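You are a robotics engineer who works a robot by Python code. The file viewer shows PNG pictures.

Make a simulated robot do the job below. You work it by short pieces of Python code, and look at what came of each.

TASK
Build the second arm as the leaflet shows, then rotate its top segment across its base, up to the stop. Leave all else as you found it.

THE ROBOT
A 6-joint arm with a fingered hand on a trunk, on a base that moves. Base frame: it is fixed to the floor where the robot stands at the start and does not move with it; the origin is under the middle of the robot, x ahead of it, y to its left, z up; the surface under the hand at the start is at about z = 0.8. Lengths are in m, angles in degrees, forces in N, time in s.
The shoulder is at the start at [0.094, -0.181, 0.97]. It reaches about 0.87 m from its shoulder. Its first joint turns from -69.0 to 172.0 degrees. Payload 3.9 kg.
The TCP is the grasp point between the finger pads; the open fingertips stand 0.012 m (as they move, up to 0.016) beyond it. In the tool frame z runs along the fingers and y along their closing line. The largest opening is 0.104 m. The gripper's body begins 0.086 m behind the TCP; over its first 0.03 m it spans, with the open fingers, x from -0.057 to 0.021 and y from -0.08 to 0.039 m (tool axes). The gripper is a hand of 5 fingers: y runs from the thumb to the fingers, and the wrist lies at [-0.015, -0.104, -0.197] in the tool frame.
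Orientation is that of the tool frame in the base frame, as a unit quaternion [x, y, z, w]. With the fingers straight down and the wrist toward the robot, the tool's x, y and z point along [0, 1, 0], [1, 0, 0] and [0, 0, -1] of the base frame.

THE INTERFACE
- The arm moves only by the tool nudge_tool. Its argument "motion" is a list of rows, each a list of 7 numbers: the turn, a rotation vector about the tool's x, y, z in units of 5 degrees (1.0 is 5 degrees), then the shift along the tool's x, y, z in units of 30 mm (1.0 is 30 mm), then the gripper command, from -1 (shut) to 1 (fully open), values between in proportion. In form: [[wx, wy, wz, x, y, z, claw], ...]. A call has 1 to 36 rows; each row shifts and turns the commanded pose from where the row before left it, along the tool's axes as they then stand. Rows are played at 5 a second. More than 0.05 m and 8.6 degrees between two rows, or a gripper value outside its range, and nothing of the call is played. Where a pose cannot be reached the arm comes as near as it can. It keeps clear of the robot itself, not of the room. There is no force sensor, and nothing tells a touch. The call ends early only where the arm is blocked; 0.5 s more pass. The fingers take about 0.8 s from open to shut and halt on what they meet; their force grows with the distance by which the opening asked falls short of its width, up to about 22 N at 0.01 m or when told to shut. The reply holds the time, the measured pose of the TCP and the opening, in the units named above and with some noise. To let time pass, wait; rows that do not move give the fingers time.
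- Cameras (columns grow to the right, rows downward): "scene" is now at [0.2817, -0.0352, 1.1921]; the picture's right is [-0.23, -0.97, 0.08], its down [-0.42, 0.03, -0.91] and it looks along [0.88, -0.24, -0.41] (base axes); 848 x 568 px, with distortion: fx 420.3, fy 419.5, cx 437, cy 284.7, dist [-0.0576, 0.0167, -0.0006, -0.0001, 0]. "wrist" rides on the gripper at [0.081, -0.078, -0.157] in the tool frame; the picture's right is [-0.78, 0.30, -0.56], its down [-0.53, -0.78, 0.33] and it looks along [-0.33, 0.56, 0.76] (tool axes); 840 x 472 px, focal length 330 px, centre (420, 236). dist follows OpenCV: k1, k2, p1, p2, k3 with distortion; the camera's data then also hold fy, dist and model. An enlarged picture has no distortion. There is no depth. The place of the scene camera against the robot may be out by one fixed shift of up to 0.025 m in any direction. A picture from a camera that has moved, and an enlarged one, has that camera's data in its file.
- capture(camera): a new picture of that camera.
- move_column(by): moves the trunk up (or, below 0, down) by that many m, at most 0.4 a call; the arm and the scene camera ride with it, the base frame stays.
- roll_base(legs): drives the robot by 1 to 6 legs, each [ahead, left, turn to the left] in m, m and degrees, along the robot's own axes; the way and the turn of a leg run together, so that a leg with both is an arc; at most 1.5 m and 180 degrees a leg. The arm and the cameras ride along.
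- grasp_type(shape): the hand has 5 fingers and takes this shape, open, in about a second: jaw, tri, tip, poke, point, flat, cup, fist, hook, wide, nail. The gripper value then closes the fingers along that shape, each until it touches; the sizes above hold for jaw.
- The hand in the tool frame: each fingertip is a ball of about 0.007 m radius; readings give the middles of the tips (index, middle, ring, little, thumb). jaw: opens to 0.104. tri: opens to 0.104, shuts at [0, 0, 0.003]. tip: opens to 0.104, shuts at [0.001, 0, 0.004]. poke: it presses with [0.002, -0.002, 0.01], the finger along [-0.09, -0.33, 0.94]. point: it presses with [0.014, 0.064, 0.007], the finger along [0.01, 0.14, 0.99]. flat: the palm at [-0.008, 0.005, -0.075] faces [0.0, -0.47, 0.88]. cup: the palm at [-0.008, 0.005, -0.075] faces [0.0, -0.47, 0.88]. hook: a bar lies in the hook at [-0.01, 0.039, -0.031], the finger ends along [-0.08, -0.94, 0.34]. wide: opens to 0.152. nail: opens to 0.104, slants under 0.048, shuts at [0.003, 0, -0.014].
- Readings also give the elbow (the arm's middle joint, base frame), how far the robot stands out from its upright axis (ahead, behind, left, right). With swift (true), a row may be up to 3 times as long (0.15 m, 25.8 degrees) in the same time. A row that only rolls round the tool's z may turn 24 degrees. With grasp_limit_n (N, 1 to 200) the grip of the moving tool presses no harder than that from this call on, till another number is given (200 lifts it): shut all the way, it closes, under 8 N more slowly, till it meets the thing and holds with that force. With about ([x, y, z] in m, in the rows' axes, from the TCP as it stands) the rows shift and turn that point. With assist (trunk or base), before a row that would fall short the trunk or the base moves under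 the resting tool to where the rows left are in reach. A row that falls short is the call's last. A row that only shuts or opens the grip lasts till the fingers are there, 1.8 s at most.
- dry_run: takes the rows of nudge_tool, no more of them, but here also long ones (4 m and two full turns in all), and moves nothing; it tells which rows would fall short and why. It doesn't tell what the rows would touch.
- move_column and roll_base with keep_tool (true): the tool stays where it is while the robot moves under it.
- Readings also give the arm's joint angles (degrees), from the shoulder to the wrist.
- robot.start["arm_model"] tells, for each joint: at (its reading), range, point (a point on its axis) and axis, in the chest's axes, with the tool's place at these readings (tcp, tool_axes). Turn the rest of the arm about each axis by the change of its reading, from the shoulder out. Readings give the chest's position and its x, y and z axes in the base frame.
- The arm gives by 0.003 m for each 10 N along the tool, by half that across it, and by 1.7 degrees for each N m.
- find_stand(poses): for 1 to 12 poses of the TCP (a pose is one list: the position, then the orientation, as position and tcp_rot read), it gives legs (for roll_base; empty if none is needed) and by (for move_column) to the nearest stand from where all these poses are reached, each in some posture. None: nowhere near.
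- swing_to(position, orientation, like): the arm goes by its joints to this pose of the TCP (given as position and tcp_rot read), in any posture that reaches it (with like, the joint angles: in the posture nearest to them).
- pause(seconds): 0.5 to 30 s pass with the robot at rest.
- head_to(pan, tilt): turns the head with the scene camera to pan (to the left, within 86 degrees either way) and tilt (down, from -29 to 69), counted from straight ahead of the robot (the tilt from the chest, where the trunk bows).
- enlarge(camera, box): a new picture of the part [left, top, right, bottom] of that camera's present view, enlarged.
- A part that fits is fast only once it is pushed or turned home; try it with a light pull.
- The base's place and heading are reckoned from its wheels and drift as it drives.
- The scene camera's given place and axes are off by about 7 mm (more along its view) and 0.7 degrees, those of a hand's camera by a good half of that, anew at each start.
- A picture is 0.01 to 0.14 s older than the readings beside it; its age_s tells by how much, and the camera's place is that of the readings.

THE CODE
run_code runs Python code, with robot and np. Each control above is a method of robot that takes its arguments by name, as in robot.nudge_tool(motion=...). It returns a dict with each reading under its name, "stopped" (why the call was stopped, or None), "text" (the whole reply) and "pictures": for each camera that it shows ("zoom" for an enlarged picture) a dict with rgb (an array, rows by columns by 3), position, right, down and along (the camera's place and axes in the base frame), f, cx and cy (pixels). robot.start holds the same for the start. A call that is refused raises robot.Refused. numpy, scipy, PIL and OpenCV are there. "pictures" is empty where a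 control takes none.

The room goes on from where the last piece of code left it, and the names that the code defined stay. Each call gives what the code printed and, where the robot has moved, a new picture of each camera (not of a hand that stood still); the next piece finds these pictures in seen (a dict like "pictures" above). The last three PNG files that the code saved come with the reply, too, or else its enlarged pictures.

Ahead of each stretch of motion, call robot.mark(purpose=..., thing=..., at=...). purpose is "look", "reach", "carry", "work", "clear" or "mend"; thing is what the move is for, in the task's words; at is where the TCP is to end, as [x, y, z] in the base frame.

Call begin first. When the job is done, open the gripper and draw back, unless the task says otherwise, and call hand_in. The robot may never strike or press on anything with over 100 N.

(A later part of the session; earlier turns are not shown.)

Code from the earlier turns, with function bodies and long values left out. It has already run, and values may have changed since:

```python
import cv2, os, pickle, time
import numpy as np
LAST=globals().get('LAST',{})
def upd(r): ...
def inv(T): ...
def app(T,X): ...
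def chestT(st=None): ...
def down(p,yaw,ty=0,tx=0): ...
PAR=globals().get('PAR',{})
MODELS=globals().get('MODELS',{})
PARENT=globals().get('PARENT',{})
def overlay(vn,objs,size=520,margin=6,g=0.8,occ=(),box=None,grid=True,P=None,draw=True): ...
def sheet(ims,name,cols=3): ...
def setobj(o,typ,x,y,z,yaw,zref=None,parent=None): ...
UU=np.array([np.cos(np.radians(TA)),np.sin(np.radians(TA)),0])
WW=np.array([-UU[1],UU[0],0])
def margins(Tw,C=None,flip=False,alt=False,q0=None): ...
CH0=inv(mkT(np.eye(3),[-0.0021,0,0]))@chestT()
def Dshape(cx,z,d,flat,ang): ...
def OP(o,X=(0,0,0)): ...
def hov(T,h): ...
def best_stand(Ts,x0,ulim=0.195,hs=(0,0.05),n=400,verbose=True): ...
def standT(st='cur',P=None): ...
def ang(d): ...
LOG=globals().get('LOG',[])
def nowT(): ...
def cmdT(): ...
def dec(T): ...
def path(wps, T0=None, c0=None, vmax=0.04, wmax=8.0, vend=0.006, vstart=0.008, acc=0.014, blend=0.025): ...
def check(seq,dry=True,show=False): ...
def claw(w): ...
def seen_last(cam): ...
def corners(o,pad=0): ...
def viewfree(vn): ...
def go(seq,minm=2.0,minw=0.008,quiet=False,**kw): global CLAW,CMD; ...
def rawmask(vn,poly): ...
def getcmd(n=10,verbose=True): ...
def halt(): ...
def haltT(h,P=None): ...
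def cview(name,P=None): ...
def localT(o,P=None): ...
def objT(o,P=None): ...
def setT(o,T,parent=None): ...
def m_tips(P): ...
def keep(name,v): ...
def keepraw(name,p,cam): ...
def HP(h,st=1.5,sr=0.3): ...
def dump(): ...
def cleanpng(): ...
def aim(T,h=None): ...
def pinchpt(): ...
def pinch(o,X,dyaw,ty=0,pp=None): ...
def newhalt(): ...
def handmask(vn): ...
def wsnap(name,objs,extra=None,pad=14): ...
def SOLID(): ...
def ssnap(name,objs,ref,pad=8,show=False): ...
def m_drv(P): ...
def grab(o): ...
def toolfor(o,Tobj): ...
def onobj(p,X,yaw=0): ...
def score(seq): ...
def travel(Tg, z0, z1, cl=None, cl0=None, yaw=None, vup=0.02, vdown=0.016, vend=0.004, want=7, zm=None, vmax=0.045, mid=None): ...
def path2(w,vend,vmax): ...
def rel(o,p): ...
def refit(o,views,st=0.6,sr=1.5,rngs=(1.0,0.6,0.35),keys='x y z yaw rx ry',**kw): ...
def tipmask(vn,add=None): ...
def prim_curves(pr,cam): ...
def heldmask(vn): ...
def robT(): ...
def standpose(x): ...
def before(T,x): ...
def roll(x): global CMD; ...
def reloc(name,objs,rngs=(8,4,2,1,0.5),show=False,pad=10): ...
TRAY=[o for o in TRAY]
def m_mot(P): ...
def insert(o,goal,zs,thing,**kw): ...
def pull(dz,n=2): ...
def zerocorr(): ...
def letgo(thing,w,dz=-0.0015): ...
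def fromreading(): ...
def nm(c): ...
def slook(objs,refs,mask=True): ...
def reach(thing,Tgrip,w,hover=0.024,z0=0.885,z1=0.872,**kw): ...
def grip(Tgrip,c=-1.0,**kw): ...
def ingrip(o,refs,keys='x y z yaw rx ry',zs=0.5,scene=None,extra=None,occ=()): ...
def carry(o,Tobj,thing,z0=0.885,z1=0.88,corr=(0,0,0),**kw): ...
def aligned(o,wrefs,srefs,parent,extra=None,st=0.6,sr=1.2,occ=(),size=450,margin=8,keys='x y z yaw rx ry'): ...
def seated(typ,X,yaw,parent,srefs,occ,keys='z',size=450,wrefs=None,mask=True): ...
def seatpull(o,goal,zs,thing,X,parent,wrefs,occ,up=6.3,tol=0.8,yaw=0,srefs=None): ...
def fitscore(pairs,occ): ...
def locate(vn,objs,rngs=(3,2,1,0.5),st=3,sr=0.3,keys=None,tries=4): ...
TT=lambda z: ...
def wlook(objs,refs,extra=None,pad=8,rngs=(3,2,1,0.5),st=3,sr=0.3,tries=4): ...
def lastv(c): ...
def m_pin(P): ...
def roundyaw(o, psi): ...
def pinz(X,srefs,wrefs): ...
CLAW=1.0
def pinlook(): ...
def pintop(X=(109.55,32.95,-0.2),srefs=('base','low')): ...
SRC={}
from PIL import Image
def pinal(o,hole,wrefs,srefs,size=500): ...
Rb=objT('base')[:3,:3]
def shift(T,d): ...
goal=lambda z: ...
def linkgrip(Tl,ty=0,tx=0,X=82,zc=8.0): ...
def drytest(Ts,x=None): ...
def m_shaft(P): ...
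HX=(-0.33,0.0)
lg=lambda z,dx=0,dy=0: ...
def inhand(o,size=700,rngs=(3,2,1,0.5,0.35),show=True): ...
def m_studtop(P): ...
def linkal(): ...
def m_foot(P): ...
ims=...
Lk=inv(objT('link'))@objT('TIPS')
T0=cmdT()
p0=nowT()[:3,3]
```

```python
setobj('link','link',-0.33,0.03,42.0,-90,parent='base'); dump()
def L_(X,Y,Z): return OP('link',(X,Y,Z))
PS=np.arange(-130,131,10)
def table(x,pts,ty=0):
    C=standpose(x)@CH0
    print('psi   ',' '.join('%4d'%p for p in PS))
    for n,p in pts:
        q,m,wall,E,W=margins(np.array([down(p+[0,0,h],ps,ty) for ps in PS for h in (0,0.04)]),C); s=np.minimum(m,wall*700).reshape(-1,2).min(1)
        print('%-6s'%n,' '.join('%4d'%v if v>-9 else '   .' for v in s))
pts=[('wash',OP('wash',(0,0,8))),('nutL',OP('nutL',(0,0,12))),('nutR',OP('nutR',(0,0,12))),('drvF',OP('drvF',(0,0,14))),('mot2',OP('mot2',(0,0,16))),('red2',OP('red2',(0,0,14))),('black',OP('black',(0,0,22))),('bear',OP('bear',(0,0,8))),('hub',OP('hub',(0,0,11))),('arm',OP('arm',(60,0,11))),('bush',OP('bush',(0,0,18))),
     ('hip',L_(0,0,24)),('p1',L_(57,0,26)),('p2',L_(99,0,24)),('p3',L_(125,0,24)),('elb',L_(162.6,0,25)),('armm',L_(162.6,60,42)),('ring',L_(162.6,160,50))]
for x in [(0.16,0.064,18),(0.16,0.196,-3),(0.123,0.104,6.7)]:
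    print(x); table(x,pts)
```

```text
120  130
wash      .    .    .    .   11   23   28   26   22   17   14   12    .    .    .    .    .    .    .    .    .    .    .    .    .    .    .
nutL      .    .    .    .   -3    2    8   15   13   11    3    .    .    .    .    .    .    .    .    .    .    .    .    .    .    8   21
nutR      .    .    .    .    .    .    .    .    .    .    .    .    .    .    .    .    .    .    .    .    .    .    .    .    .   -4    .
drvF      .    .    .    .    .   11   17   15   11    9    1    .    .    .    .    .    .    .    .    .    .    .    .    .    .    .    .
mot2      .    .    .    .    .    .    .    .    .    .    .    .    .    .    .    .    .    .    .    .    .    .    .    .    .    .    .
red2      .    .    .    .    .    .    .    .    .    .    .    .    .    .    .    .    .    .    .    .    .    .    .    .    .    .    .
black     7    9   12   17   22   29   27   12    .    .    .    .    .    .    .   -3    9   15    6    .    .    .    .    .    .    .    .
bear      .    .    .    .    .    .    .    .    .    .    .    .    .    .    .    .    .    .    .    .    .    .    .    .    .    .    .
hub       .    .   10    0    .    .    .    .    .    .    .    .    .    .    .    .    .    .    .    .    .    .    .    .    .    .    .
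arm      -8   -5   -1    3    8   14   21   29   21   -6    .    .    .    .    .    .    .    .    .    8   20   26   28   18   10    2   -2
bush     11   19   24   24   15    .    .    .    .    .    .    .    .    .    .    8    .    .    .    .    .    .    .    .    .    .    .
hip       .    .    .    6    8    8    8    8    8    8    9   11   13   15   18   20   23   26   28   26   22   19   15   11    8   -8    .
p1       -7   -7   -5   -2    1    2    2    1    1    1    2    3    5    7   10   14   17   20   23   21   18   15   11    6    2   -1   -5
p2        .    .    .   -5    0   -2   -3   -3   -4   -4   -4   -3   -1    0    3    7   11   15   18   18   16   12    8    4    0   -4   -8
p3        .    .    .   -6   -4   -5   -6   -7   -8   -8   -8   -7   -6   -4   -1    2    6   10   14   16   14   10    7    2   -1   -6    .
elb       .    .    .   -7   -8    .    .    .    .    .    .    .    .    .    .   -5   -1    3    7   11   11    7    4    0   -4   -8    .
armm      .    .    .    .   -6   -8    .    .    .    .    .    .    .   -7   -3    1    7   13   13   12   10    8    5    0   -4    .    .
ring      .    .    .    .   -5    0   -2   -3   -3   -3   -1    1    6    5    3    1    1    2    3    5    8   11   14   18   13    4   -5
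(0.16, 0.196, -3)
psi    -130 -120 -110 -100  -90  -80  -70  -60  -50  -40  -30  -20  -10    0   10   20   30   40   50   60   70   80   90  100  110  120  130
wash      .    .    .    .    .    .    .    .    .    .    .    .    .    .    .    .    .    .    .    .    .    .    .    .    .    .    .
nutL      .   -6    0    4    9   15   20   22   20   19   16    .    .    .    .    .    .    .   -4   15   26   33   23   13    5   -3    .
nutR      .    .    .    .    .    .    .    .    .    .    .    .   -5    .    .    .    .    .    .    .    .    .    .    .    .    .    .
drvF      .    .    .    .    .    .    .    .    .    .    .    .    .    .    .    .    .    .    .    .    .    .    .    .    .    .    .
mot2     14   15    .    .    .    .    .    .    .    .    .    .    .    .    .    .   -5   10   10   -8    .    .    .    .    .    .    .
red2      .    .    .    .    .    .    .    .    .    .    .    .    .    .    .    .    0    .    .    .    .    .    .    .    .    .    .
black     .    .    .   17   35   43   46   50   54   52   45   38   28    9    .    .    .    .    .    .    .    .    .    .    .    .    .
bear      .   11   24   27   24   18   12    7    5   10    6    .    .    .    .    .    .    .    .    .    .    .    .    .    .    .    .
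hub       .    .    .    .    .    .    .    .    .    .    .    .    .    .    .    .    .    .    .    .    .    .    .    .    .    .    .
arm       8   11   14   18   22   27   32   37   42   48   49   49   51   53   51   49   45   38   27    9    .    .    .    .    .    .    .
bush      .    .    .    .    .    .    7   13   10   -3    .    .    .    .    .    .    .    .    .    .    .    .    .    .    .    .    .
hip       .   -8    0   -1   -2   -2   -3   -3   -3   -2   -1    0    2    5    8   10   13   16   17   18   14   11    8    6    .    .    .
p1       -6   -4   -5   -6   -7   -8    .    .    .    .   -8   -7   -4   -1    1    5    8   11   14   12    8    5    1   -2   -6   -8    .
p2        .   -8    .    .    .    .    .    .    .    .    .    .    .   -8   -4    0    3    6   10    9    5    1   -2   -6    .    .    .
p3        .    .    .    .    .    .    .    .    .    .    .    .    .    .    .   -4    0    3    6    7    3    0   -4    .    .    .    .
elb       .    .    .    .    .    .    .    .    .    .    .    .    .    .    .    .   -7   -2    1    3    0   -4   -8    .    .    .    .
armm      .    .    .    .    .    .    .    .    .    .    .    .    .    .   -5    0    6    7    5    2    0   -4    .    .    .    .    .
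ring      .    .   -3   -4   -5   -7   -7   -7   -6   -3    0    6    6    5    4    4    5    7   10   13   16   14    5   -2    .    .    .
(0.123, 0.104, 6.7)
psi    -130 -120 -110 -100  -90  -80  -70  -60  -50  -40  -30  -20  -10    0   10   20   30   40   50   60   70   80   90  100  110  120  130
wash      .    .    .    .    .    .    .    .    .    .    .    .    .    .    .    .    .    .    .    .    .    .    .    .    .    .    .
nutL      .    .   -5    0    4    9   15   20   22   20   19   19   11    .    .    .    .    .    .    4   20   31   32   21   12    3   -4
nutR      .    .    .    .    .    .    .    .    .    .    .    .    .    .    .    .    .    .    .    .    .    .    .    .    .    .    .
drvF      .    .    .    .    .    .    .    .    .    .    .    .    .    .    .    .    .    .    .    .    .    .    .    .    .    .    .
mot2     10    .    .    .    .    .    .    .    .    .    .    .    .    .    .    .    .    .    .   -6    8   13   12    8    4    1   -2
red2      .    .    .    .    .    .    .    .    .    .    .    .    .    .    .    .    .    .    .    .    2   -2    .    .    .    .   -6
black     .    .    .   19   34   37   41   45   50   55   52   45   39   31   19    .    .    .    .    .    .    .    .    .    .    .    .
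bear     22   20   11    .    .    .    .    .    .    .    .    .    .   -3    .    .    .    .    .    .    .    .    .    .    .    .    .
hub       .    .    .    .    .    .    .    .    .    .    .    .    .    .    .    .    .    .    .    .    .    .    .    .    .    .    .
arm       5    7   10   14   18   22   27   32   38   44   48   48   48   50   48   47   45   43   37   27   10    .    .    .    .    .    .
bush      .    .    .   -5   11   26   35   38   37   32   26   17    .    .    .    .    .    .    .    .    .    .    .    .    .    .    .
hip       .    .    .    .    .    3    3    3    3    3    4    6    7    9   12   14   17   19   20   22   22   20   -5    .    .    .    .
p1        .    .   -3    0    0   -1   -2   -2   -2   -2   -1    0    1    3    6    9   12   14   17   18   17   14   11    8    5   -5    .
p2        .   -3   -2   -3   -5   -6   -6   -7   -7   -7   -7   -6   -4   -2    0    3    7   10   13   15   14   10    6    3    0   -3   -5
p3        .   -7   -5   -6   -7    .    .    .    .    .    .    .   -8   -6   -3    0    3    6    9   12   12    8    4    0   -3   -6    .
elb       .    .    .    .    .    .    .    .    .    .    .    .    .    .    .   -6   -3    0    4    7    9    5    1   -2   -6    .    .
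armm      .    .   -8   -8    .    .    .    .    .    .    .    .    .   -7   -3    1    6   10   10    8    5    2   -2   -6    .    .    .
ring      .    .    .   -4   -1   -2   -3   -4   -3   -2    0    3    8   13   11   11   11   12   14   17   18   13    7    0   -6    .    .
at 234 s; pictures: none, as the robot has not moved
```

```python
def pair(o,X,dyaw,goalT,ty=0,pp=(0.0007,-0.0005,0.004)):
    A=pinch(o,X,dyaw,ty,pp); return [A,goalT@inv(objT(o))@A]
Gd=onobj('link',(PAR['l.p2x'],0,10),0)
for dy in (-180,-90):
  for ty in (0,8,15):
    pr_=pair('drvF',(-3,0,11),dy,Gd,ty); print('drvF psi',round(dec(pr_[0])[3]),round(dec(pr_[1])[3]),'ty',ty,end=' '); x=best_stand(pr_,(0.15,0.064,18),n=400,hs=(0,0.03))
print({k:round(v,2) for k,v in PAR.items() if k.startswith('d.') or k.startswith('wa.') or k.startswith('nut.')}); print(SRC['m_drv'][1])
```

```text
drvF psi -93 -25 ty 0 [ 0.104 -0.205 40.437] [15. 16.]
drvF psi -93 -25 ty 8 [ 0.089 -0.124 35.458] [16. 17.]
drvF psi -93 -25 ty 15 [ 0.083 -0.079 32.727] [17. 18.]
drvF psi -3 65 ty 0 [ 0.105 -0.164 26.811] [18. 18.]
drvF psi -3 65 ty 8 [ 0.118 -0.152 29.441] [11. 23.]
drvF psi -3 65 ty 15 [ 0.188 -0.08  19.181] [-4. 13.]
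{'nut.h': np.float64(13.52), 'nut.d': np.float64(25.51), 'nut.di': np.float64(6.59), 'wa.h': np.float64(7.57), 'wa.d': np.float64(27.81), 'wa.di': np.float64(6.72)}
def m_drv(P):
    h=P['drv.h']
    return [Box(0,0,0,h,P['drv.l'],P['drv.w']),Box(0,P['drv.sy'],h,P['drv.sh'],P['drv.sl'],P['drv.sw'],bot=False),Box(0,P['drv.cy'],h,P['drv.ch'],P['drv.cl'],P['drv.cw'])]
at 234 s; pictures: none, as the robot has not moved
```

```python
for x in [(0.105,-0.164,26.8),(0.10,-0.17,37),(0.11,-0.10,25)]:
    print(x); table(x,pts)
print({k:round(v,2) for k,v in PAR.items() if k.startswith('drv.')})
```

```text
.    .    .    .    .    .    .    .    .    .    .    .    .    .    .    .    .    .    .    .
drvF      .    .    .   -8   13   28   35   34   29   18   12   10   11   16    7    .    .    .    .    .    .    .    .    .    .    .    .
mot2      .   -8   -5    0   -3    .    .    .    .    .    .    .    .    .    .    .    .    .    .    .    .    .    .    .    .    .   -7
red2      .    .    .    .    .    .    .    .    .    .    .    .    .    .    .    .    .    .    .    .    .    .    .    .    .    .    .
black     .    .    .   17   19   22   25   29   34   40   46   53   51   44   41   39   37   33   23    1    .    .    .    .    .    .    .
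bear      .    .    .    .    .    .    .    .    .    .    .    .    .    .    .    .    .    .    .    .    .    .    .    .   -7    3   11
hub       7   16   21   21    6    .    .    .    .    .    .    .    .    .    .    .    .    .    .    .    .    .    .    .    .    .    .
arm      -8    3    4    6    9   13   17   21   25   30   35   40   45   47   47   48   50   53   53   48   40   32   23    3    .    .    .
bush      .    0   15   17   20   24   30   37   30   16    7    2    .    .    .    9   17   20    6    .    .    .    .    .    .    .    .
hip       .    .    .    .    .    .    .    .    .    .    .    .    .    .    .    .    .    .    .    .    .    .    .    .    .    .    .
p1        .    .    .    .    .    .    .    .    .    .    .    .    .   10   11   12   14   16   -4    .    .    .    .    .    .    .    .
p2        .    .    .    .    .    .    .    .    .    .    .    4    5    6    7    8   10   12   14   16    8    .    .    .    .    .    .
p3        .    .    .    .    .    .    .    .    .    .    1    1    2    3    4    6    7   10   12   14   15   13    .    .    .    .    .
elb       .    .    .    .    .    .    .    .    .   -2   -2   -2   -1    0    0    1    3    5    8   10   12   13   15    .    .    .    .
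armm      .    .    .    .    .    .    0   -1   -1   -2   -2   -2   -1    0    1    3    5    8   11   13   16   17   19   15   13   11   -5
ring      .    .    .    .   -5   -1    1    0    0    0    0    0    2    4    6   10   13   17   20   18   16   14   11    6    2   -2   -6
(0.1, -0.17, 37)
psi    -130 -120 -110 -100  -90  -80  -70  -60  -50  -40  -30  -20  -10    0   10   20   30   40   50   60   70   80   90  100  110  120  130
wash      .    .    .    .    9   23   25   20   11    .    .   -6   -6   -3    8    .    .    .    .    .    .    .    .    .    .    .    .
nutL      .    .    .    .    .   -5    0    4    9   15   20   24   22   20   20   14    .    .    .    .    .   -6   11   24   33   30   20
nutR      .    .    .    .    .    .    .    .    .    .    .    .    .    .    .    .    .    .    .    .    .    .    .    .    .    .    .
drvF      .    .    .    2   16   11    .    .    .    .    .    .    .    .    .    .    .    .    .    .    .    .    .    .    .    .    .
mot2      .    .    .    .    .    .    .    .    .    .    .    .    .    .    .    .    .    .    .    .    .    .    .    .    .    .    .
red2      .    .    .    .    .    .    .    .    .    .    .    .    .    .    .    .    .    .    .    .    .    .    .    .    .    .    .
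black     .    .   10   12   15   19   25   31   29   17    .    .    .    .    .    .   -8    5   14   11    .    .    .    .    .    .    .
bear      .    .    .    .    .    .    .    .    .    .    .    .    .    .    .    .    .    .    .    .    .    .    .    .    .    0    0
hub       7   -7    .    .    .    .    .    .    .    .    .    .    .    .    .    .    .    .    .    .    .    .    .    .    .    .    .
arm      -3   -3   -1    1    4    8   12   17   23   30   38   37   27   14   -5    .    .    .    7   20   26   29   27   18    2    .    .
bush      .   10   13   18   20    7    .    .    .    .    .    .    .    .    .    .    .    .    6    .    .    .    .    .    .    .    .
hip       .    .    .    .    .    .    .    .    .    .    .    .    .   -8   -3    1    .   -7    .    .    .    .    .    .    .    .    .
p1        .    .    .    .    .    .    .    .    .    .   -8   18   19   20   21   23   25   27   29   26    .    .    .    .    .    .    .
p2        .    .    .    .    .    .    .    .    .    0   13   14   15   16   18   19   21   24   26   27   29   24    .    .    .    .    .
p3        .    .    .    .    .    .    .    .    .   10   11   11   12   13   15   17   19   21   23   25   27   28   24    .    .    .    .
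elb       .    .    .    .    .    .    .   -6    7    7    7    7    8    9   10   12   15   17   19   22   24   25   26   24    3    .    .
armm      .    .    .    .   -2    3    5    8    8    8    8    8    9   11   13   16   18   21   24   27   25   23   19   16   12    8    5
ring      .    .    .    .    .   -7   -3    1    6   10   12   14   16   18   21   22   23   24   26   26   26   24   21   16   10    4   -1
(0.11, -0.1, 25)
psi    -130 -120 -110 -100  -90  -80  -70  -60  -50  -40  -30  -20  -10    0   10   20   30   40   50   60   70   80   90  100  110  120  130
wash      .    .    .    .    .   17   30   36   37   35   30   26   21   13    .    .    .    .    .    .    .    .    .    .    .    .    .
nutL      .    .    .    .   -4    1    6   11   16   21   25   22   20   19   19   19   20   21   21   22   26   32   35   35   25   16    7
nutR      .    .    .    .    .    .    .    .    .    .    .    .    .    .    .    .    .    .    .    .    .    .    .    .    .    .    .
drvF      .    .    .    .    6   22   29   27   23   18   13   11   13    1    .    .    .    .    .    .    .    .    .    .    .    .    .
mot2      .    .    .    .    .    .    .    .    .    .    .    .    .    .    .    .    .    .    .    .    .    .    .    .    .    .    .
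red2      .    .    .    .    .    .    .    .    .    .    .    .    .    .    .    .    .    .    .    .    .    .    .    .    .    .    .
black     .   -8   14   16   18   22   26   32   38   45   45   39   33   28   26   27   29   28   17    .    .    .    .    .    .    .    .
bear      .    .    .    .    .    .    .    .    .    .    .    .    .    .    .    .    .    .    .    .    .    .    .    .    .    .    .
hub       .   16   19   12    .    .    .    .    .    .    .    .    .    .    .    .    .    .    .    .    .    .    .    .    .    .    .
arm      -2    0    1    4    8   12   16   21   26   31   38   44   43   43   44   41   40   40   41   41   41   33   24   14    .    .    .
bush      .   10   16   19   23   29   35   27   15    .    .    .    .    .   -6    5   14    8    .    .    .    .    .    .    .    .    .
hip       .    .    .    .    .    .    .    .    .    .   -7    2   14   15   17   18   20   22   -7    .    .    .    .    .    .    .    .
p1        .    .    .    .    .    .    .    .   -5    7    7    8    9   10   12   13   16   18   20   21   23    .    .    .    .    .    .
p2        .    .    .    .    .    .    .   -5    2    2    3    3    4    5    7    9   11   14   16   18   20   21   21    .    .    .    .
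p3        .    .    .    .    .    .    .    0    0    0    0    0    1    2    4    6    8   11   13   15   17   19   20   20   -3    .    .
elb       .    .    .    .    .    .   -2   -3   -3   -3   -4   -3   -3   -2    0    1    3    6    8   11   13   15   16   17   15   10    .
armm      .    .   -4   -3   -1    0   -1   -2   -3   -3   -3   -3   -2    0    1    3    7   10   13   16   18   15   12    8    5    1   -1
ring      .    .    .    .   -7   -2    1    0    0    0    0    1    3    6   10   14   18   19   18   18   16   14   10    6    1   -4    .
{'drv.h': np.float64(7.44), 'drv.l': np.float64(27.75), 'drv.w': np.float64(31.73), 'drv.sy': np.float64(4.96), 'drv.sh': np.float64(20.57), 'drv.sl': np.float64(17.9), 'drv.sw': np.float64(15.93), 'drv.cy': np.float64(-12.0), 'drv.ch': np.float64(14.43), 'drv.cl': np.float64(19.62), 'drv.cw': np.float64(5.85), 'drv.ft': np.float64(1.56)}
at 234 s; pictures: none, as the robot has not moved
```

```python
XS=(0.16,0.064,18.0)
Tw_=down(OP('wash',(0,0,0))+[0,0,0.085],-65)
Tb=before(Tw_,XS); print(dec(Tb).round(3),Tb[:3,3]@UU,Tb[:3,3]@WW)
letgo('blue upper link',0.062,dz=-0.0005)
robot.mark(purpose='reach',thing='washer',at=[float(x) for x in OP('wash',(0,0,8))])
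seq=travel(Tb,0.902,Tb[2,3],vend=0.01); check(seq)
for T,c in seq: print(((inv(objT('base'))@T)[:3,3]*1e3).round(0),end=' ')
```

```text
[  0.439  -0.551   0.889 -83.014   0.      0.   ] 0.6307705783617393 -0.313144486918144
rows 1 min margin 11 at 0 end 11 wall 0.259 max dq 2 end q [  53   -7    0   30  -37 -102  120]
bend [ 0.053 -0.045  0.    18.77 ]
rows 18 min margin 7 at 2 end 18 wall 0.250 max dq 8 end q [-11  70   0  65  38 -56  76]
dry: every row is in reach
fingertips at the last pose, as now bent (base frame): [[0.45, -0.591, 0.885], [0.434, -0.593, 0.885], [0.411, -0.55, 0.945], [0.4, -0.551, 0.953], [0.432, -0.515, 0.886]]
[ -1. -82.  69.] [  5. -81.  87.] [ 30. -77.  92.] [ 68. -72.  91.] [111. -65.  90.] [155. -58.  89.] [198. -52.  88.] [241. -45.  87.] [285. -38.  86.] [328. -39.  85.] [370. -51.  84.] [412. -64.  83.] [454. -76.  82.] [496. -89.  81.] [ 532. -100.   81.] [ 560. -109.   80.] [ 581. -115.   79.] [ 594. -119.   79.]
at 236 s; pictures: scene, wrist
```

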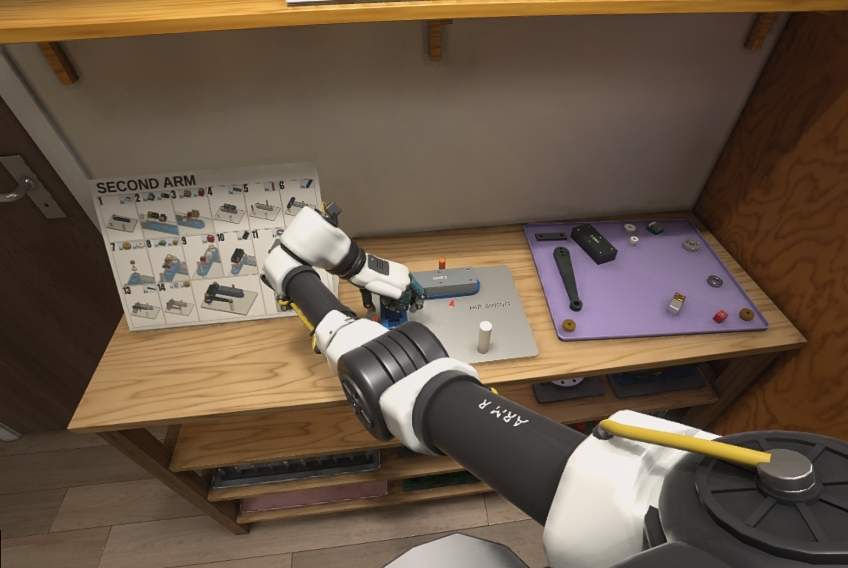

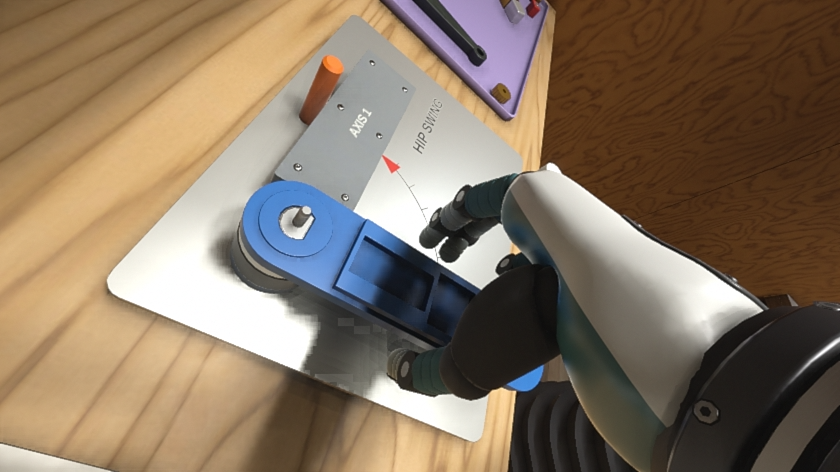

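```python
go(seq)
r=upd(robot.grasp_type(shape='nail')); CLAW=1.0; print(r['fingertips'],r['width'])
roll(XS)
reloc(nm('s'),['base','low','grey','pin2'],show=False)
v=lastv('s'); cleanpng(); sheet([overlay(v,['base','low','grey','link','pin1','pin2'],size=900,occ=SOLID()+['link'])],'m.png')
```

```text
rows 18 min margin 7 at 2 end 18 wall 0.250 max dq 8 end q [-11  70   0  65  38 -56  76]
t 240.6 pos [ 439.7 -551.3  887.4] yaw -83.2 z-axis [-0.     0.002 -1.   ] w 0.0626 q [-16.3, 72.7, 0.0, 68.4, 40.3, -54.8, 80.7] stopped None
   meas-cmd mm [ 0.9  -0.48 -1.61] deg(tool) [0.11 0.01 0.23]
[[0.0015, 0.0566, 0.0014], [-0.0095, -0.0026, -0.0443], [-0.0252, -0.0075, -0.0556], [-0.0372, -0.0092, -0.0622], [0.0002, -0.0597, 0.0026]] 0.0974
leg [-0.028 -0.245 18.014] asked [ 0.17  -0.013] 18.0 got [0.1699, -0.0124, 17.4] None
getcmd n 60 rms 0.51 vs tracked mm [ 0.52 -0.37  0.69] deg [-0.15  0.06  0.  ] reading-cmd [-0.52  0.37 -0.69]
t 244.9 pos [ 678.9 -675.6  887.6] yaw -65.3 z-axis [-0.003  0.003 -1.   ] w 0.0974 q [-16.3, 72.7, 0.0, 68.4, 40.3, -54.8, 80.7] stopped None
S5.tx=0.96(0.05) S5.ty=3.36(0.04) S5.rz=0.09(0.01)
  res: s117/base n446 m0.08 s117/low n189 m0.08 s117/grey n576 m0.15 s117/pin2 n149 m0.09
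at 253 s; pictures: scene, wrist, m.png
```

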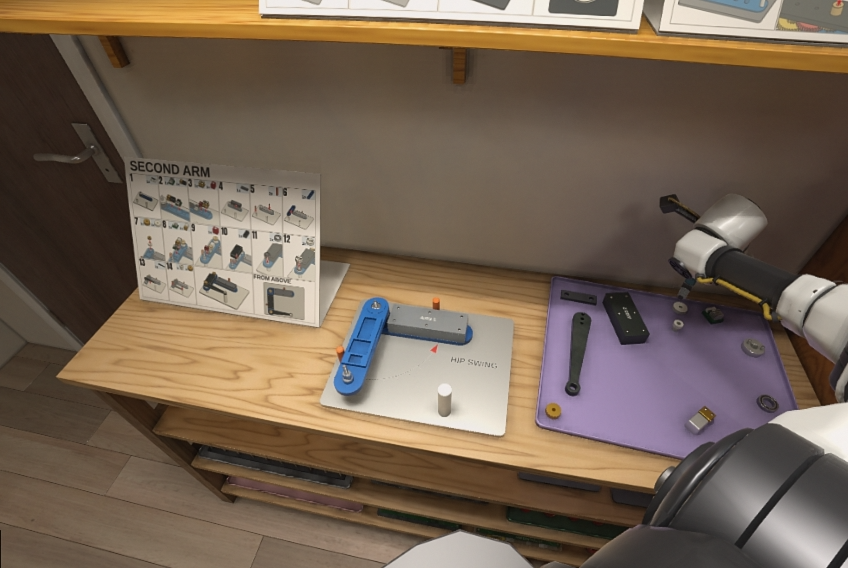

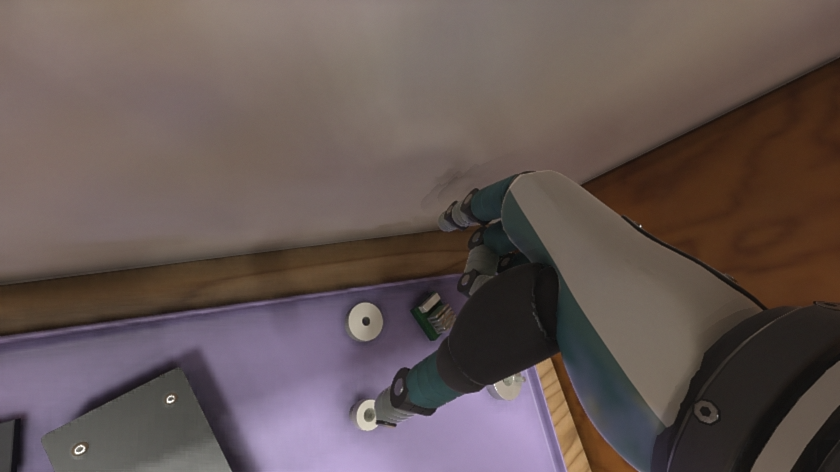

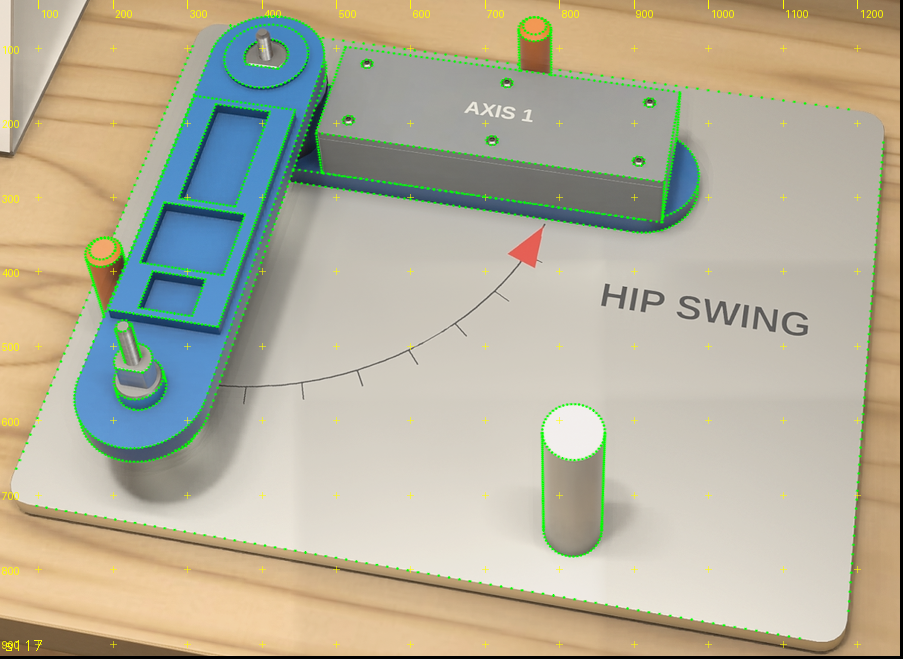

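```python
r1=robot.capture(camera='wrist'); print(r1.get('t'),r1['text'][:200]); import time; time.sleep(1.0)
r2=robot.capture(camera='scene'); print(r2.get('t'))
vn=wlook(['wash'],['wash','bush','drvF','black'],pad=8,tries=3)
cleanpng(); sheet([overlay(vn,['wash','bush','drvF','black','hub'],size=1100)],'m.png'); v=cview(vn)
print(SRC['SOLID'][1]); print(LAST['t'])
```

```text
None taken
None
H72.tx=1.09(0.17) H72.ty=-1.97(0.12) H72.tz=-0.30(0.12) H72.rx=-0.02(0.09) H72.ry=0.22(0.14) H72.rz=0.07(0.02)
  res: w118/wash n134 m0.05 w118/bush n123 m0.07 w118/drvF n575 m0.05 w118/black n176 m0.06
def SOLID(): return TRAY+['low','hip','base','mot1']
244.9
at 263 s; pictures: m.png
```

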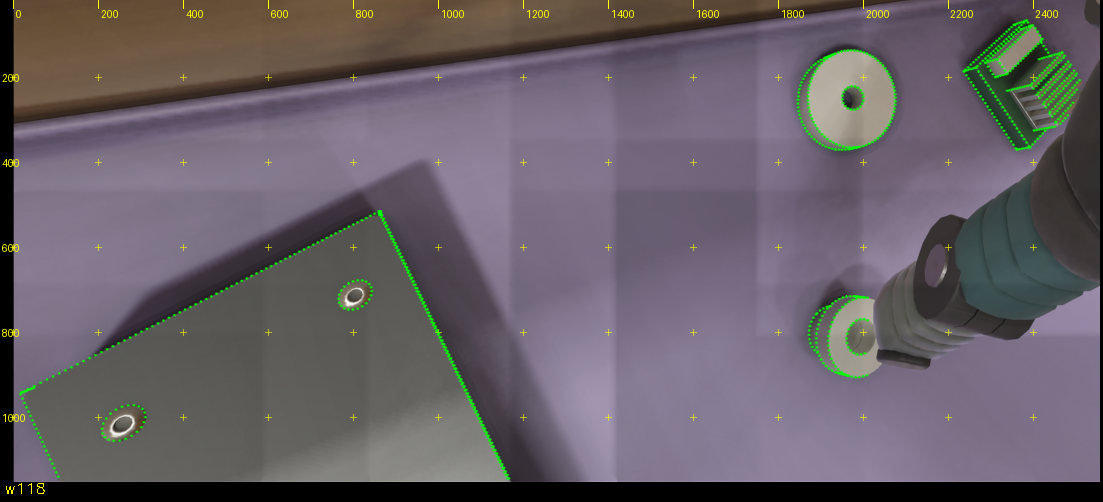

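```python
def cap(c): return robot.capture(camera=c)['pictures'][c]
A1=[cap('scene'),cap('wrist')]; time.sleep(1.5); A2=[cap('scene'),cap('wrist')]
ims=[]
for p,q in zip(A1,A2):
    a_=cv2.GaussianBlur(p['rgb'].astype(np.float32),(0,0),1.0); b_=cv2.GaussianBlur(q['rgb'].astype(np.float32),(0,0),1.0)
    d=np.abs(a_/a_.mean()-b_/b_.mean()).mean(2)*a_.mean(); print(d.max(),np.unravel_index(d.argmax(),d.shape),np.array(p['position'])-np.array(q['position']))
    ims.append(np.clip(p['rgb']*0.3+d[...,None]*20,0,255).astype(np.uint8))
cleanpng(); sheet(ims,'m.png',cols=2)
print(robot.dry_run(motion=[[0,0,0,0,0,0,1.0]])['text'])
```

```text
3.6277397 (np.int64(442), np.int64(600)) [0. 0. 0.]
6.0893836 (np.int64(376), np.int64(158)) [0. 0. 0.]
every row is in reach
fingertips at the last pose, as now bent (base frame): [[0.703, -0.731, 0.886], [0.668, -0.679, 0.935], [0.652, -0.682, 0.943], [0.64, -0.686, 0.95], [0.652, -0.624, 0.886]]
at 270 s; pictures: scene, wrist, m.png
```

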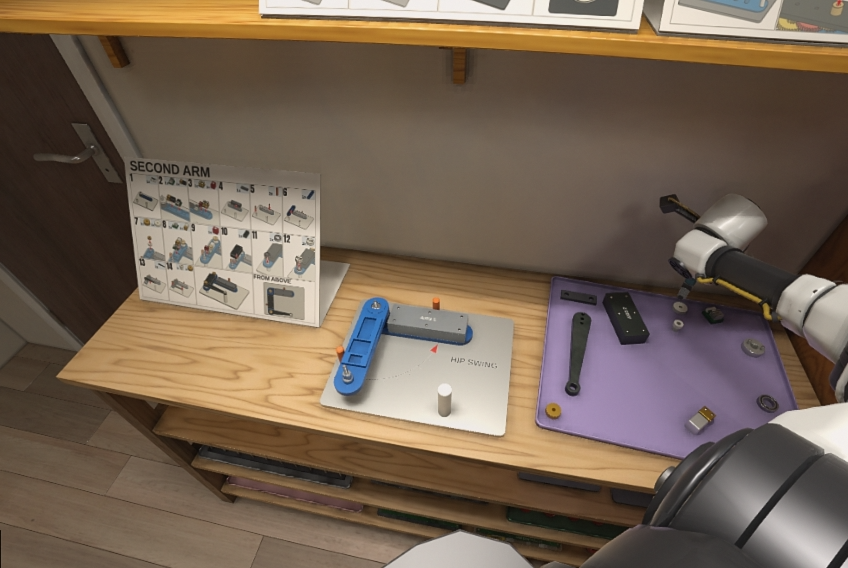

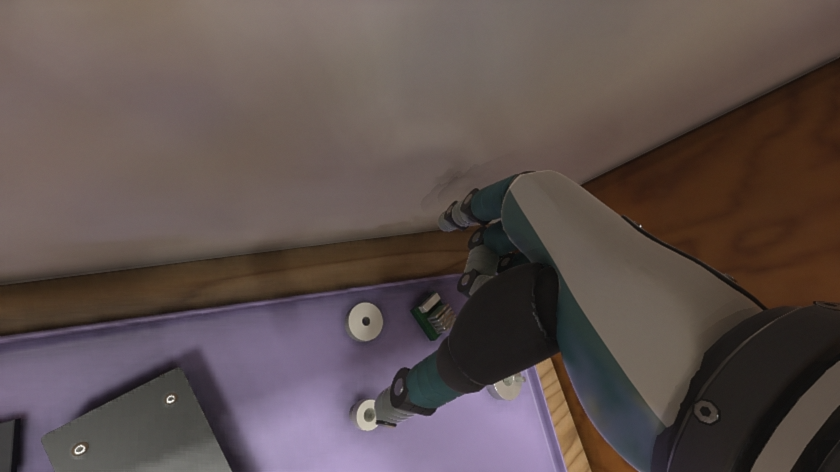

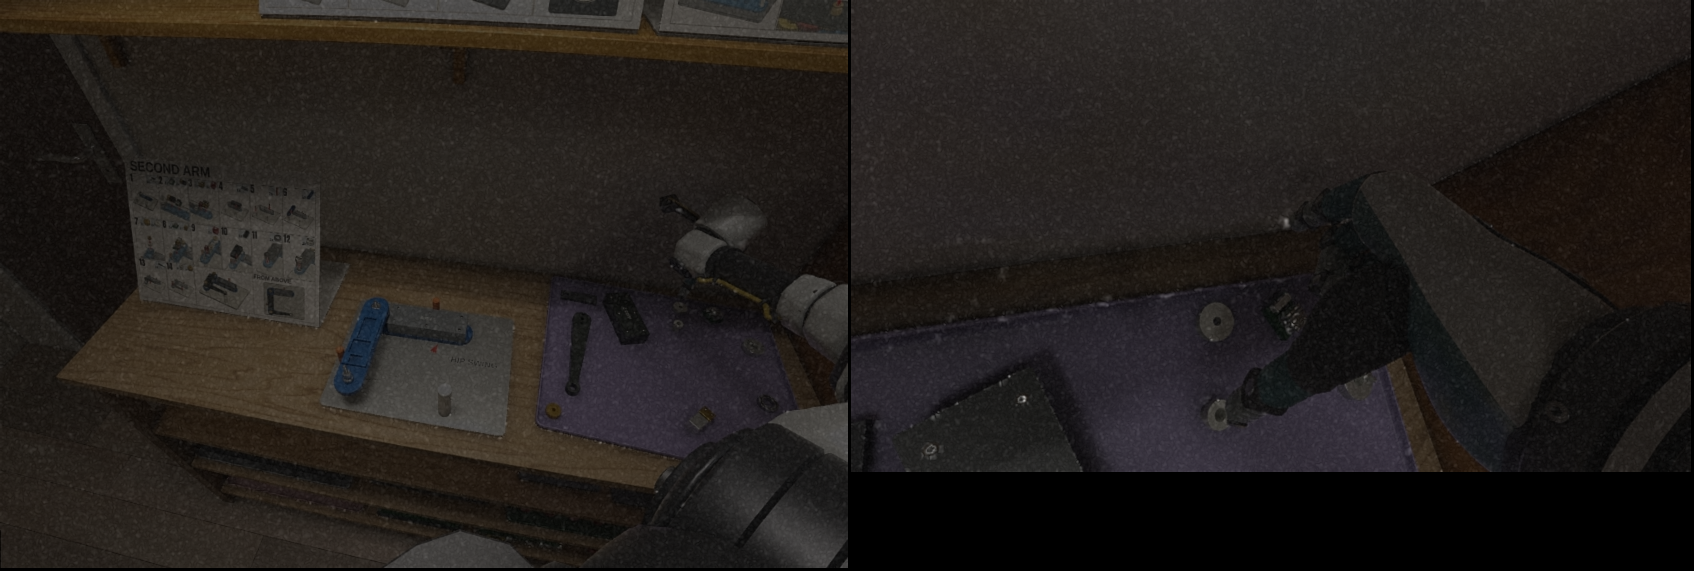

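```python
TRAY=[o for o in TRAY if o not in ('link','pin1','pin2')]
def SOLID(): return TRAY+['low','hip','base','grey']+(['link'] if PARENT.get('link')=='base' else [])
Tg=aim(down(OP('wash',(0,0,0))+[0,0,0.024],-65))
robot.mark(purpose='reach',thing='washer',at=[float(x) for x in OP('wash',(0,0,4))])
go(path([(hov(Tg,0.02),claw(0.038)),(Tg,claw(0.038))],vmax=0.02,vend=0.004))
print(LAST['fingertips'])
vn=wlook(['wash'],['wash','bush','drvF','black'],pad=14,tries=2)
cleanpng(); sheet([overlay(vn,['wash'],size=800,margin=35)],'m.png'); v=cview(vn)
Lk=inv(objT('wash'))@objT('TIPS'); print((app(Lk,np.array(LAST['fingertips']))*1e3).round(1))
z1=robot.enlarge(camera='scene',box=[640,265,730,345])['pictures']['zoom']['rgb']; Image.fromarray(z1).save('a.png')
```

```text
rows 4 min margin 23 at 0 end 32 wall 0.098 max dq 9 end q [  1  58   0  55  26 -53  70]
t 273.4 pos [ 677.9 -670.1  827.5] yaw -65.2 z-axis [-0.002  0.002 -1.   ] w 0.0403 q [-2.0, 58.9, 0.0, 57.4, 27.3, -53.6, 71.8] stopped None
   meas-cmd mm [-0.13  0.17 -0.8 ] deg(tool) [ 0.21 -0.29  0.12]
[[0.0022, 0.0273, -0.0137], [-0.009, -0.0034, -0.0468], [-0.0252, -0.0075, -0.0556], [-0.0367, -0.0077, -0.0624], [0.0013, -0.027, -0.0152]]
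H73.tx=0.01(0.08) H73.ty=-1.84(0.05) H73.tz=-0.52(0.14) H73.rx=0.03(0.14) H73.ry=0.24(0.18) H73.rz=-0.09(0.04)
  res: w119/wash n129 m0.06 w119/bush n147 m0.07 w119/black n119 m0.02
[[ 12.4 -23.7  37.5]
 [-10.7  -0.6  70.6]
 [-27.1  -3.7  79.4]
 [-37.6  -8.3  86.2]
 [-11.2  25.2  39. ]]
at 273 s; pictures: scene, wrist, m.png, a.png
```

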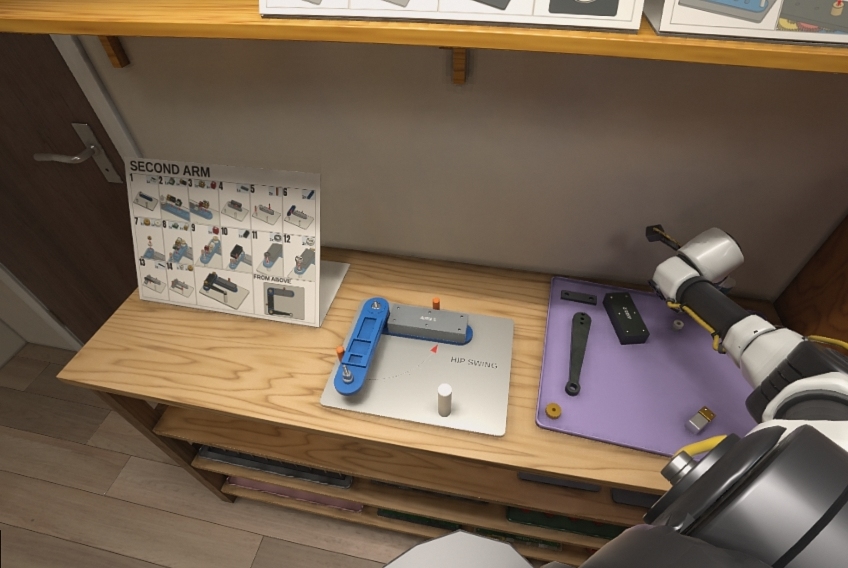

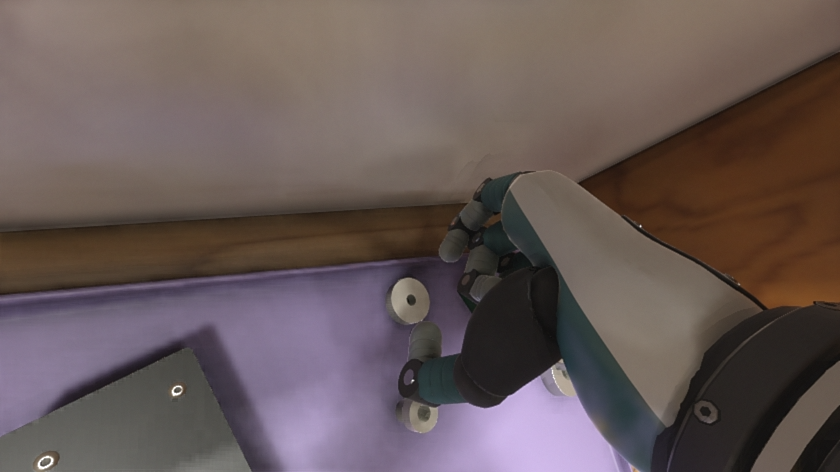

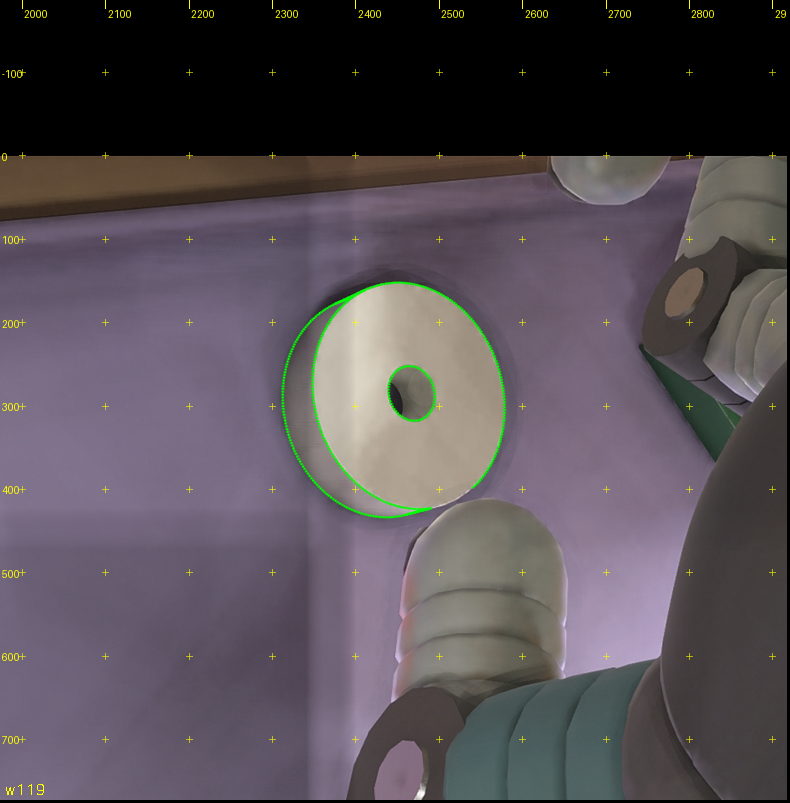

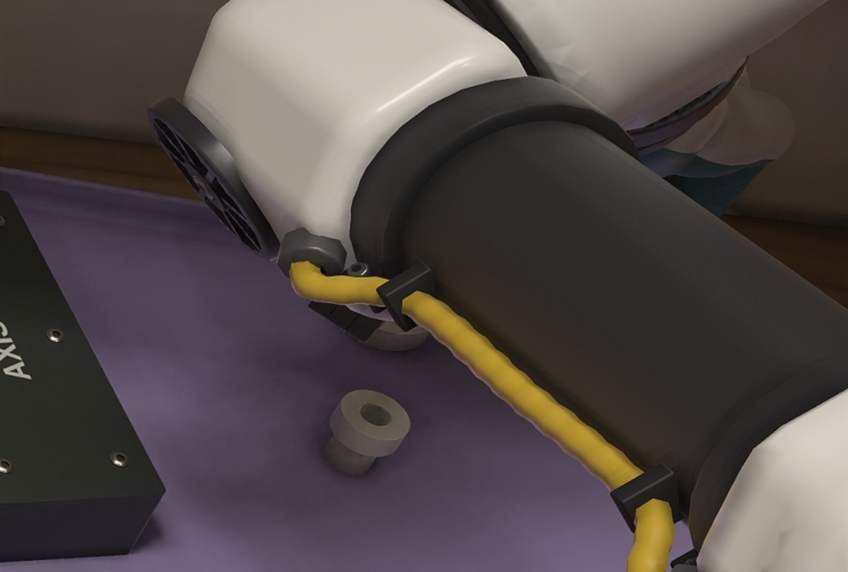

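```python
v=cview('w119')
def bp(v,uv,z):
    d=v['along']+v['right']*(uv[0]-v['cx'])/v['f']+v['down']*(uv[1]-v['cy'])/v['f']; return v['position']+d*(z-v['position'][2])/d[2]
w0=OP('wash',(0,0,0))
for uv,z in [((2300,47),0.812),((2300,47),0.810),((2300,75),0.808),((2300,100),0.804),((2300,85),0.804)]:
    p=bp(v,uv,z); print(uv,z,round((p-w0)@UU*1e3,1))
for psi in (-65,-80,-88):
    T=down(w0,psi); print(psi,[(o,(app(inv(T),OP(o,(0,0,0)))*1e3).round(0)[:2].tolist()) for o in ('bush','drvF')],margins(np.array([hov(T,-0.008),hov(T,0.04)]),standT()@chestT())[1].round())
```

```text
(2300, 47) 0.812 27.4
(2300, 47) 0.81 27.8
(2300, 75) 0.808 25.3
(2300, 100) 0.804 23.4
(2300, 85) 0.804 25.0
-65 [('bush', [-22.0, -57.0]), ('drvF', [-56.0, 32.0])] [27. 30.]
-80 [('bush', [-36.0, -49.0]), ('drvF', [-46.0, 46.0])] [16. 29.]
-88 [('bush', [-42.0, -44.0]), ('drvF', [-39.0, 51.0])] [-2. 24.]
at 273 s; pictures: none, as the robot has not moved
```

```python
PN=np.array([0.002,0.0,-0.0145])
def nailgrip(o,psi,zc=6.7):
    T=down(OP(o,(0,0,zc)),psi); T[:3,3]-=T[:3,:3]@PN; return T
cview('w119'); Tg=aim(nailgrip('wash',-78))
robot.mark(purpose='reach',thing='washer',at=[float(x) for x in Tg[:3,3]])
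seq=path([(hov(Tg,0.013),claw(0.035)),(Tg,claw(0.035))],vmax=0.012,vend=0.003,blend=0.008)
go(seq+[(Tg,-1.0)],grasp_limit_n=5)
print(LAST['fingertips'])
vn=wlook(['wash'],['bush','drvF','black'],pad=14,tries=2); heldmask(vn)
refit('wash',[vn],st=1.5,sr=3,keys='x y z rx ry',rngs=(2,1.2,0.7,0.35))
cleanpng(); sheet([overlay(vn,['wash'],size=800,margin=25)],'m.png'); v=cview(vn)
Lk=inv(objT('wash'))@objT('TIPS'); print((app(Lk,np.array(LAST['fingertips']))*1e3).round(1))
```

```text
rows 5 min margin 22 at 3 end 22 wall 0.086 max dq 8 end q [ 16  50   0  38  13 -54  74]
t 275.7 pos [ 675.1 -672.   801.8] yaw -78.0 z-axis [ 0.005 -0.013 -1.   ] w 0.024 q [13.3, 50.8, 0.0, 41.7, 14.0, -55.8, 76.3] stopped None
   meas-cmd mm [-2.05 -1.19  5.07] deg(tool) [-0.75 -0.08  0.06]
[[0.0022, 0.0192, -0.0151], [-0.0081, -0.0039, -0.0524], [-0.0254, -0.007, -0.0594], [-0.0359, -0.0076, -0.0659], [0.0021, -0.0194, -0.0141]]
H74.tx=0.47(0.14) H74.ty=-5.32(0.09) H74.tz=5.15(0.28) H74.rx=-0.20(0.24) H74.ry=0.04(0.22) H74.rz=-0.09(0.07)
  res: w120/bush n147 m0.07 w120/black n65 m0.06
wash.x=680.79(0.34) wash.y=-674.65(0.57) wash.z=0.31(0.78) wash.rx=0.92(1.03) wash.ry=-0.47(0.96)
  res: w120/wash n103 m0.04
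[[  3.  -19.6  13.1]
 [-11.7   1.6  50. ]
 [-29.3   1.2  57.1]
 [-39.6  -0.3  63.7]
 [ -5.2  18.1  11.3]]
at 276 s; pictures: scene, wrist, m.png
```

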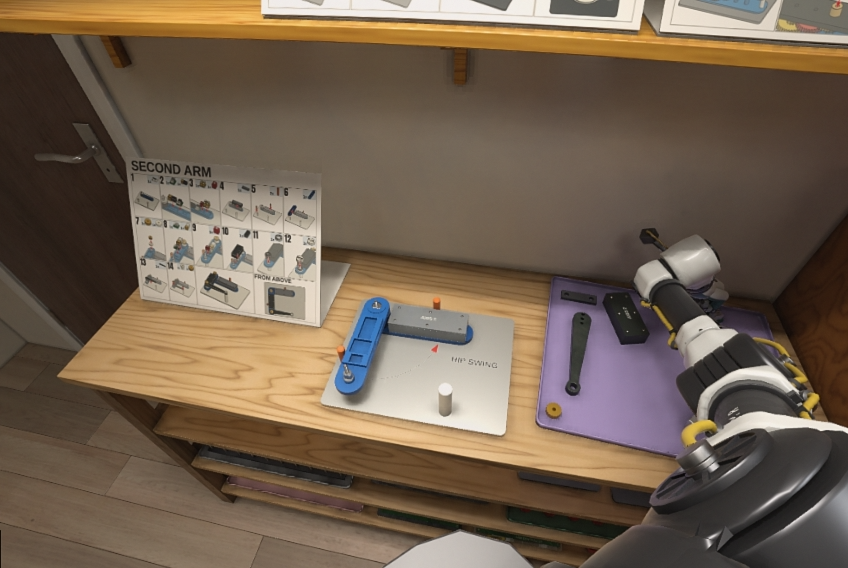

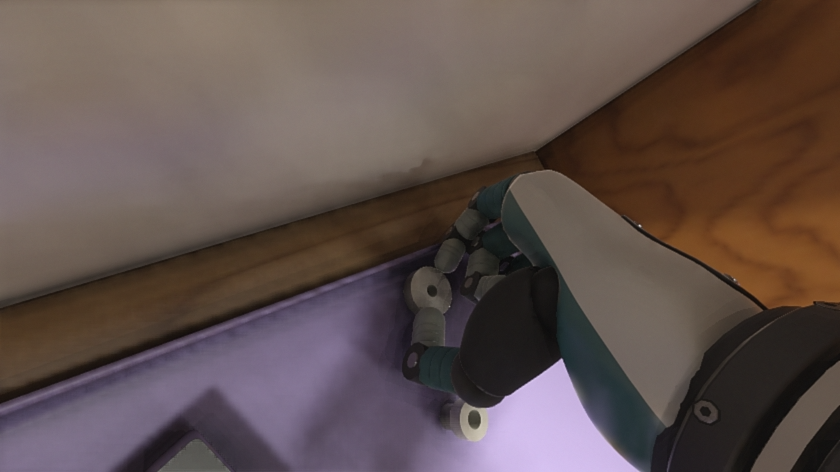

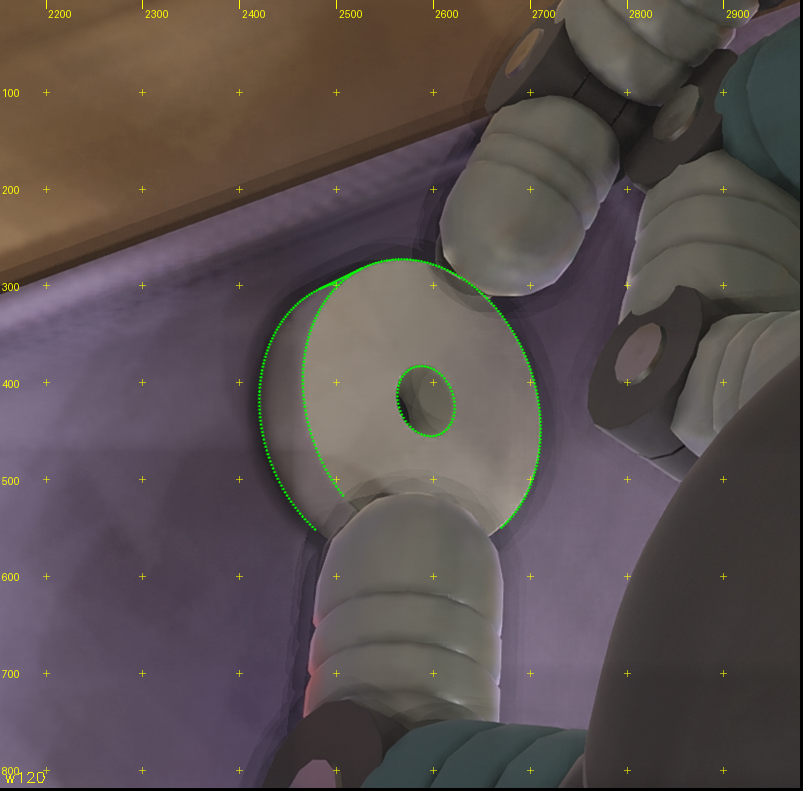

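```python
cleanpng()
z1=robot.enlarge(camera='scene',box=[670,265,760,345])['pictures']['zoom']['rgb']; Image.fromarray(np.clip(z1*1.6,0,255).astype(np.uint8)).save('a.png')
z2=robot.enlarge(camera='wrist',box=[400,190,560,330])['pictures']['zoom']['rgb']; Image.fromarray(np.clip(z2*1.7,0,255).astype(np.uint8)).save('b.png')
v=cview('w120'); H=objT('TIPS')
for o,X in [('drvF',(9,13,20.6)),('drvF',(-9,13,20.6)),('drvF',(9,-3,20.6)),('drvF',(-9,-3,20.6)),('drvF',(10,-15,14.4)),('bush',(0,0,19.5)),('wash',(0,0,7.6))]:
    print(o,X,(app(inv(H),OP(o,X))*1e3).round(1))
print(LOG[-1][-1][:900])
```

```text
drvF (9, 13, 20.6) [-55.1  28.5 -22.7]
drvF (-9, 13, 20.6) [-59.8  45.8 -22.7]
drvF (9, -3, 20.6) [-39.7  32.6 -22.7]
drvF (-9, -3, 20.6) [-44.3  50.  -22.6]
drvF (10, -15, 14.4) [-27.8  34.7 -16.4]
bush (0, 0, 19.5) [-31.8 -53.7 -22. ]
wash (0, 0, 7.6) [  3.4  -0.6 -10. ]
t: 275.7
position: [0.6735, -0.6755, 0.8018]
tcp_rot: [0.995, 0.104, 0.002, 0.007]
width: 0.024
shape: nail
fingertips: [[0.0022, 0.0192, -0.0151], [-0.0081, -0.0039, -0.0524], [-0.0254, -0.007, -0.0594], [-0.0359, -0.0076, -0.0659], [0.0021, -0.0194, -0.0141]]
joint angles: [13.3, 50.8, 0.0, 41.7, 14.0, -55.8, 76.3]
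elbow: [0.3866, -0.4059, 1.0783]
joints allow a turn about the tool's z of: [10.0, -50.0]
trunk travel left (down, up): [-0.379, 0.078]
robot x, y, heading: [0.1699, -0.0124, 17.4]
stands out: [0.347, 0.313, 0.284, 0.847]
chest position: [0.1443, -0.0266, 1.275]
chest axes: [[0.9525, 0.3042, -0.0164], [-0.3042, 0.9526, 0.0029], [0.0165, 0.0023, 0.9999]]
head pan, tilt: [-32.1, 46.0]
at 276 s; pictures: a.png, b.png
```

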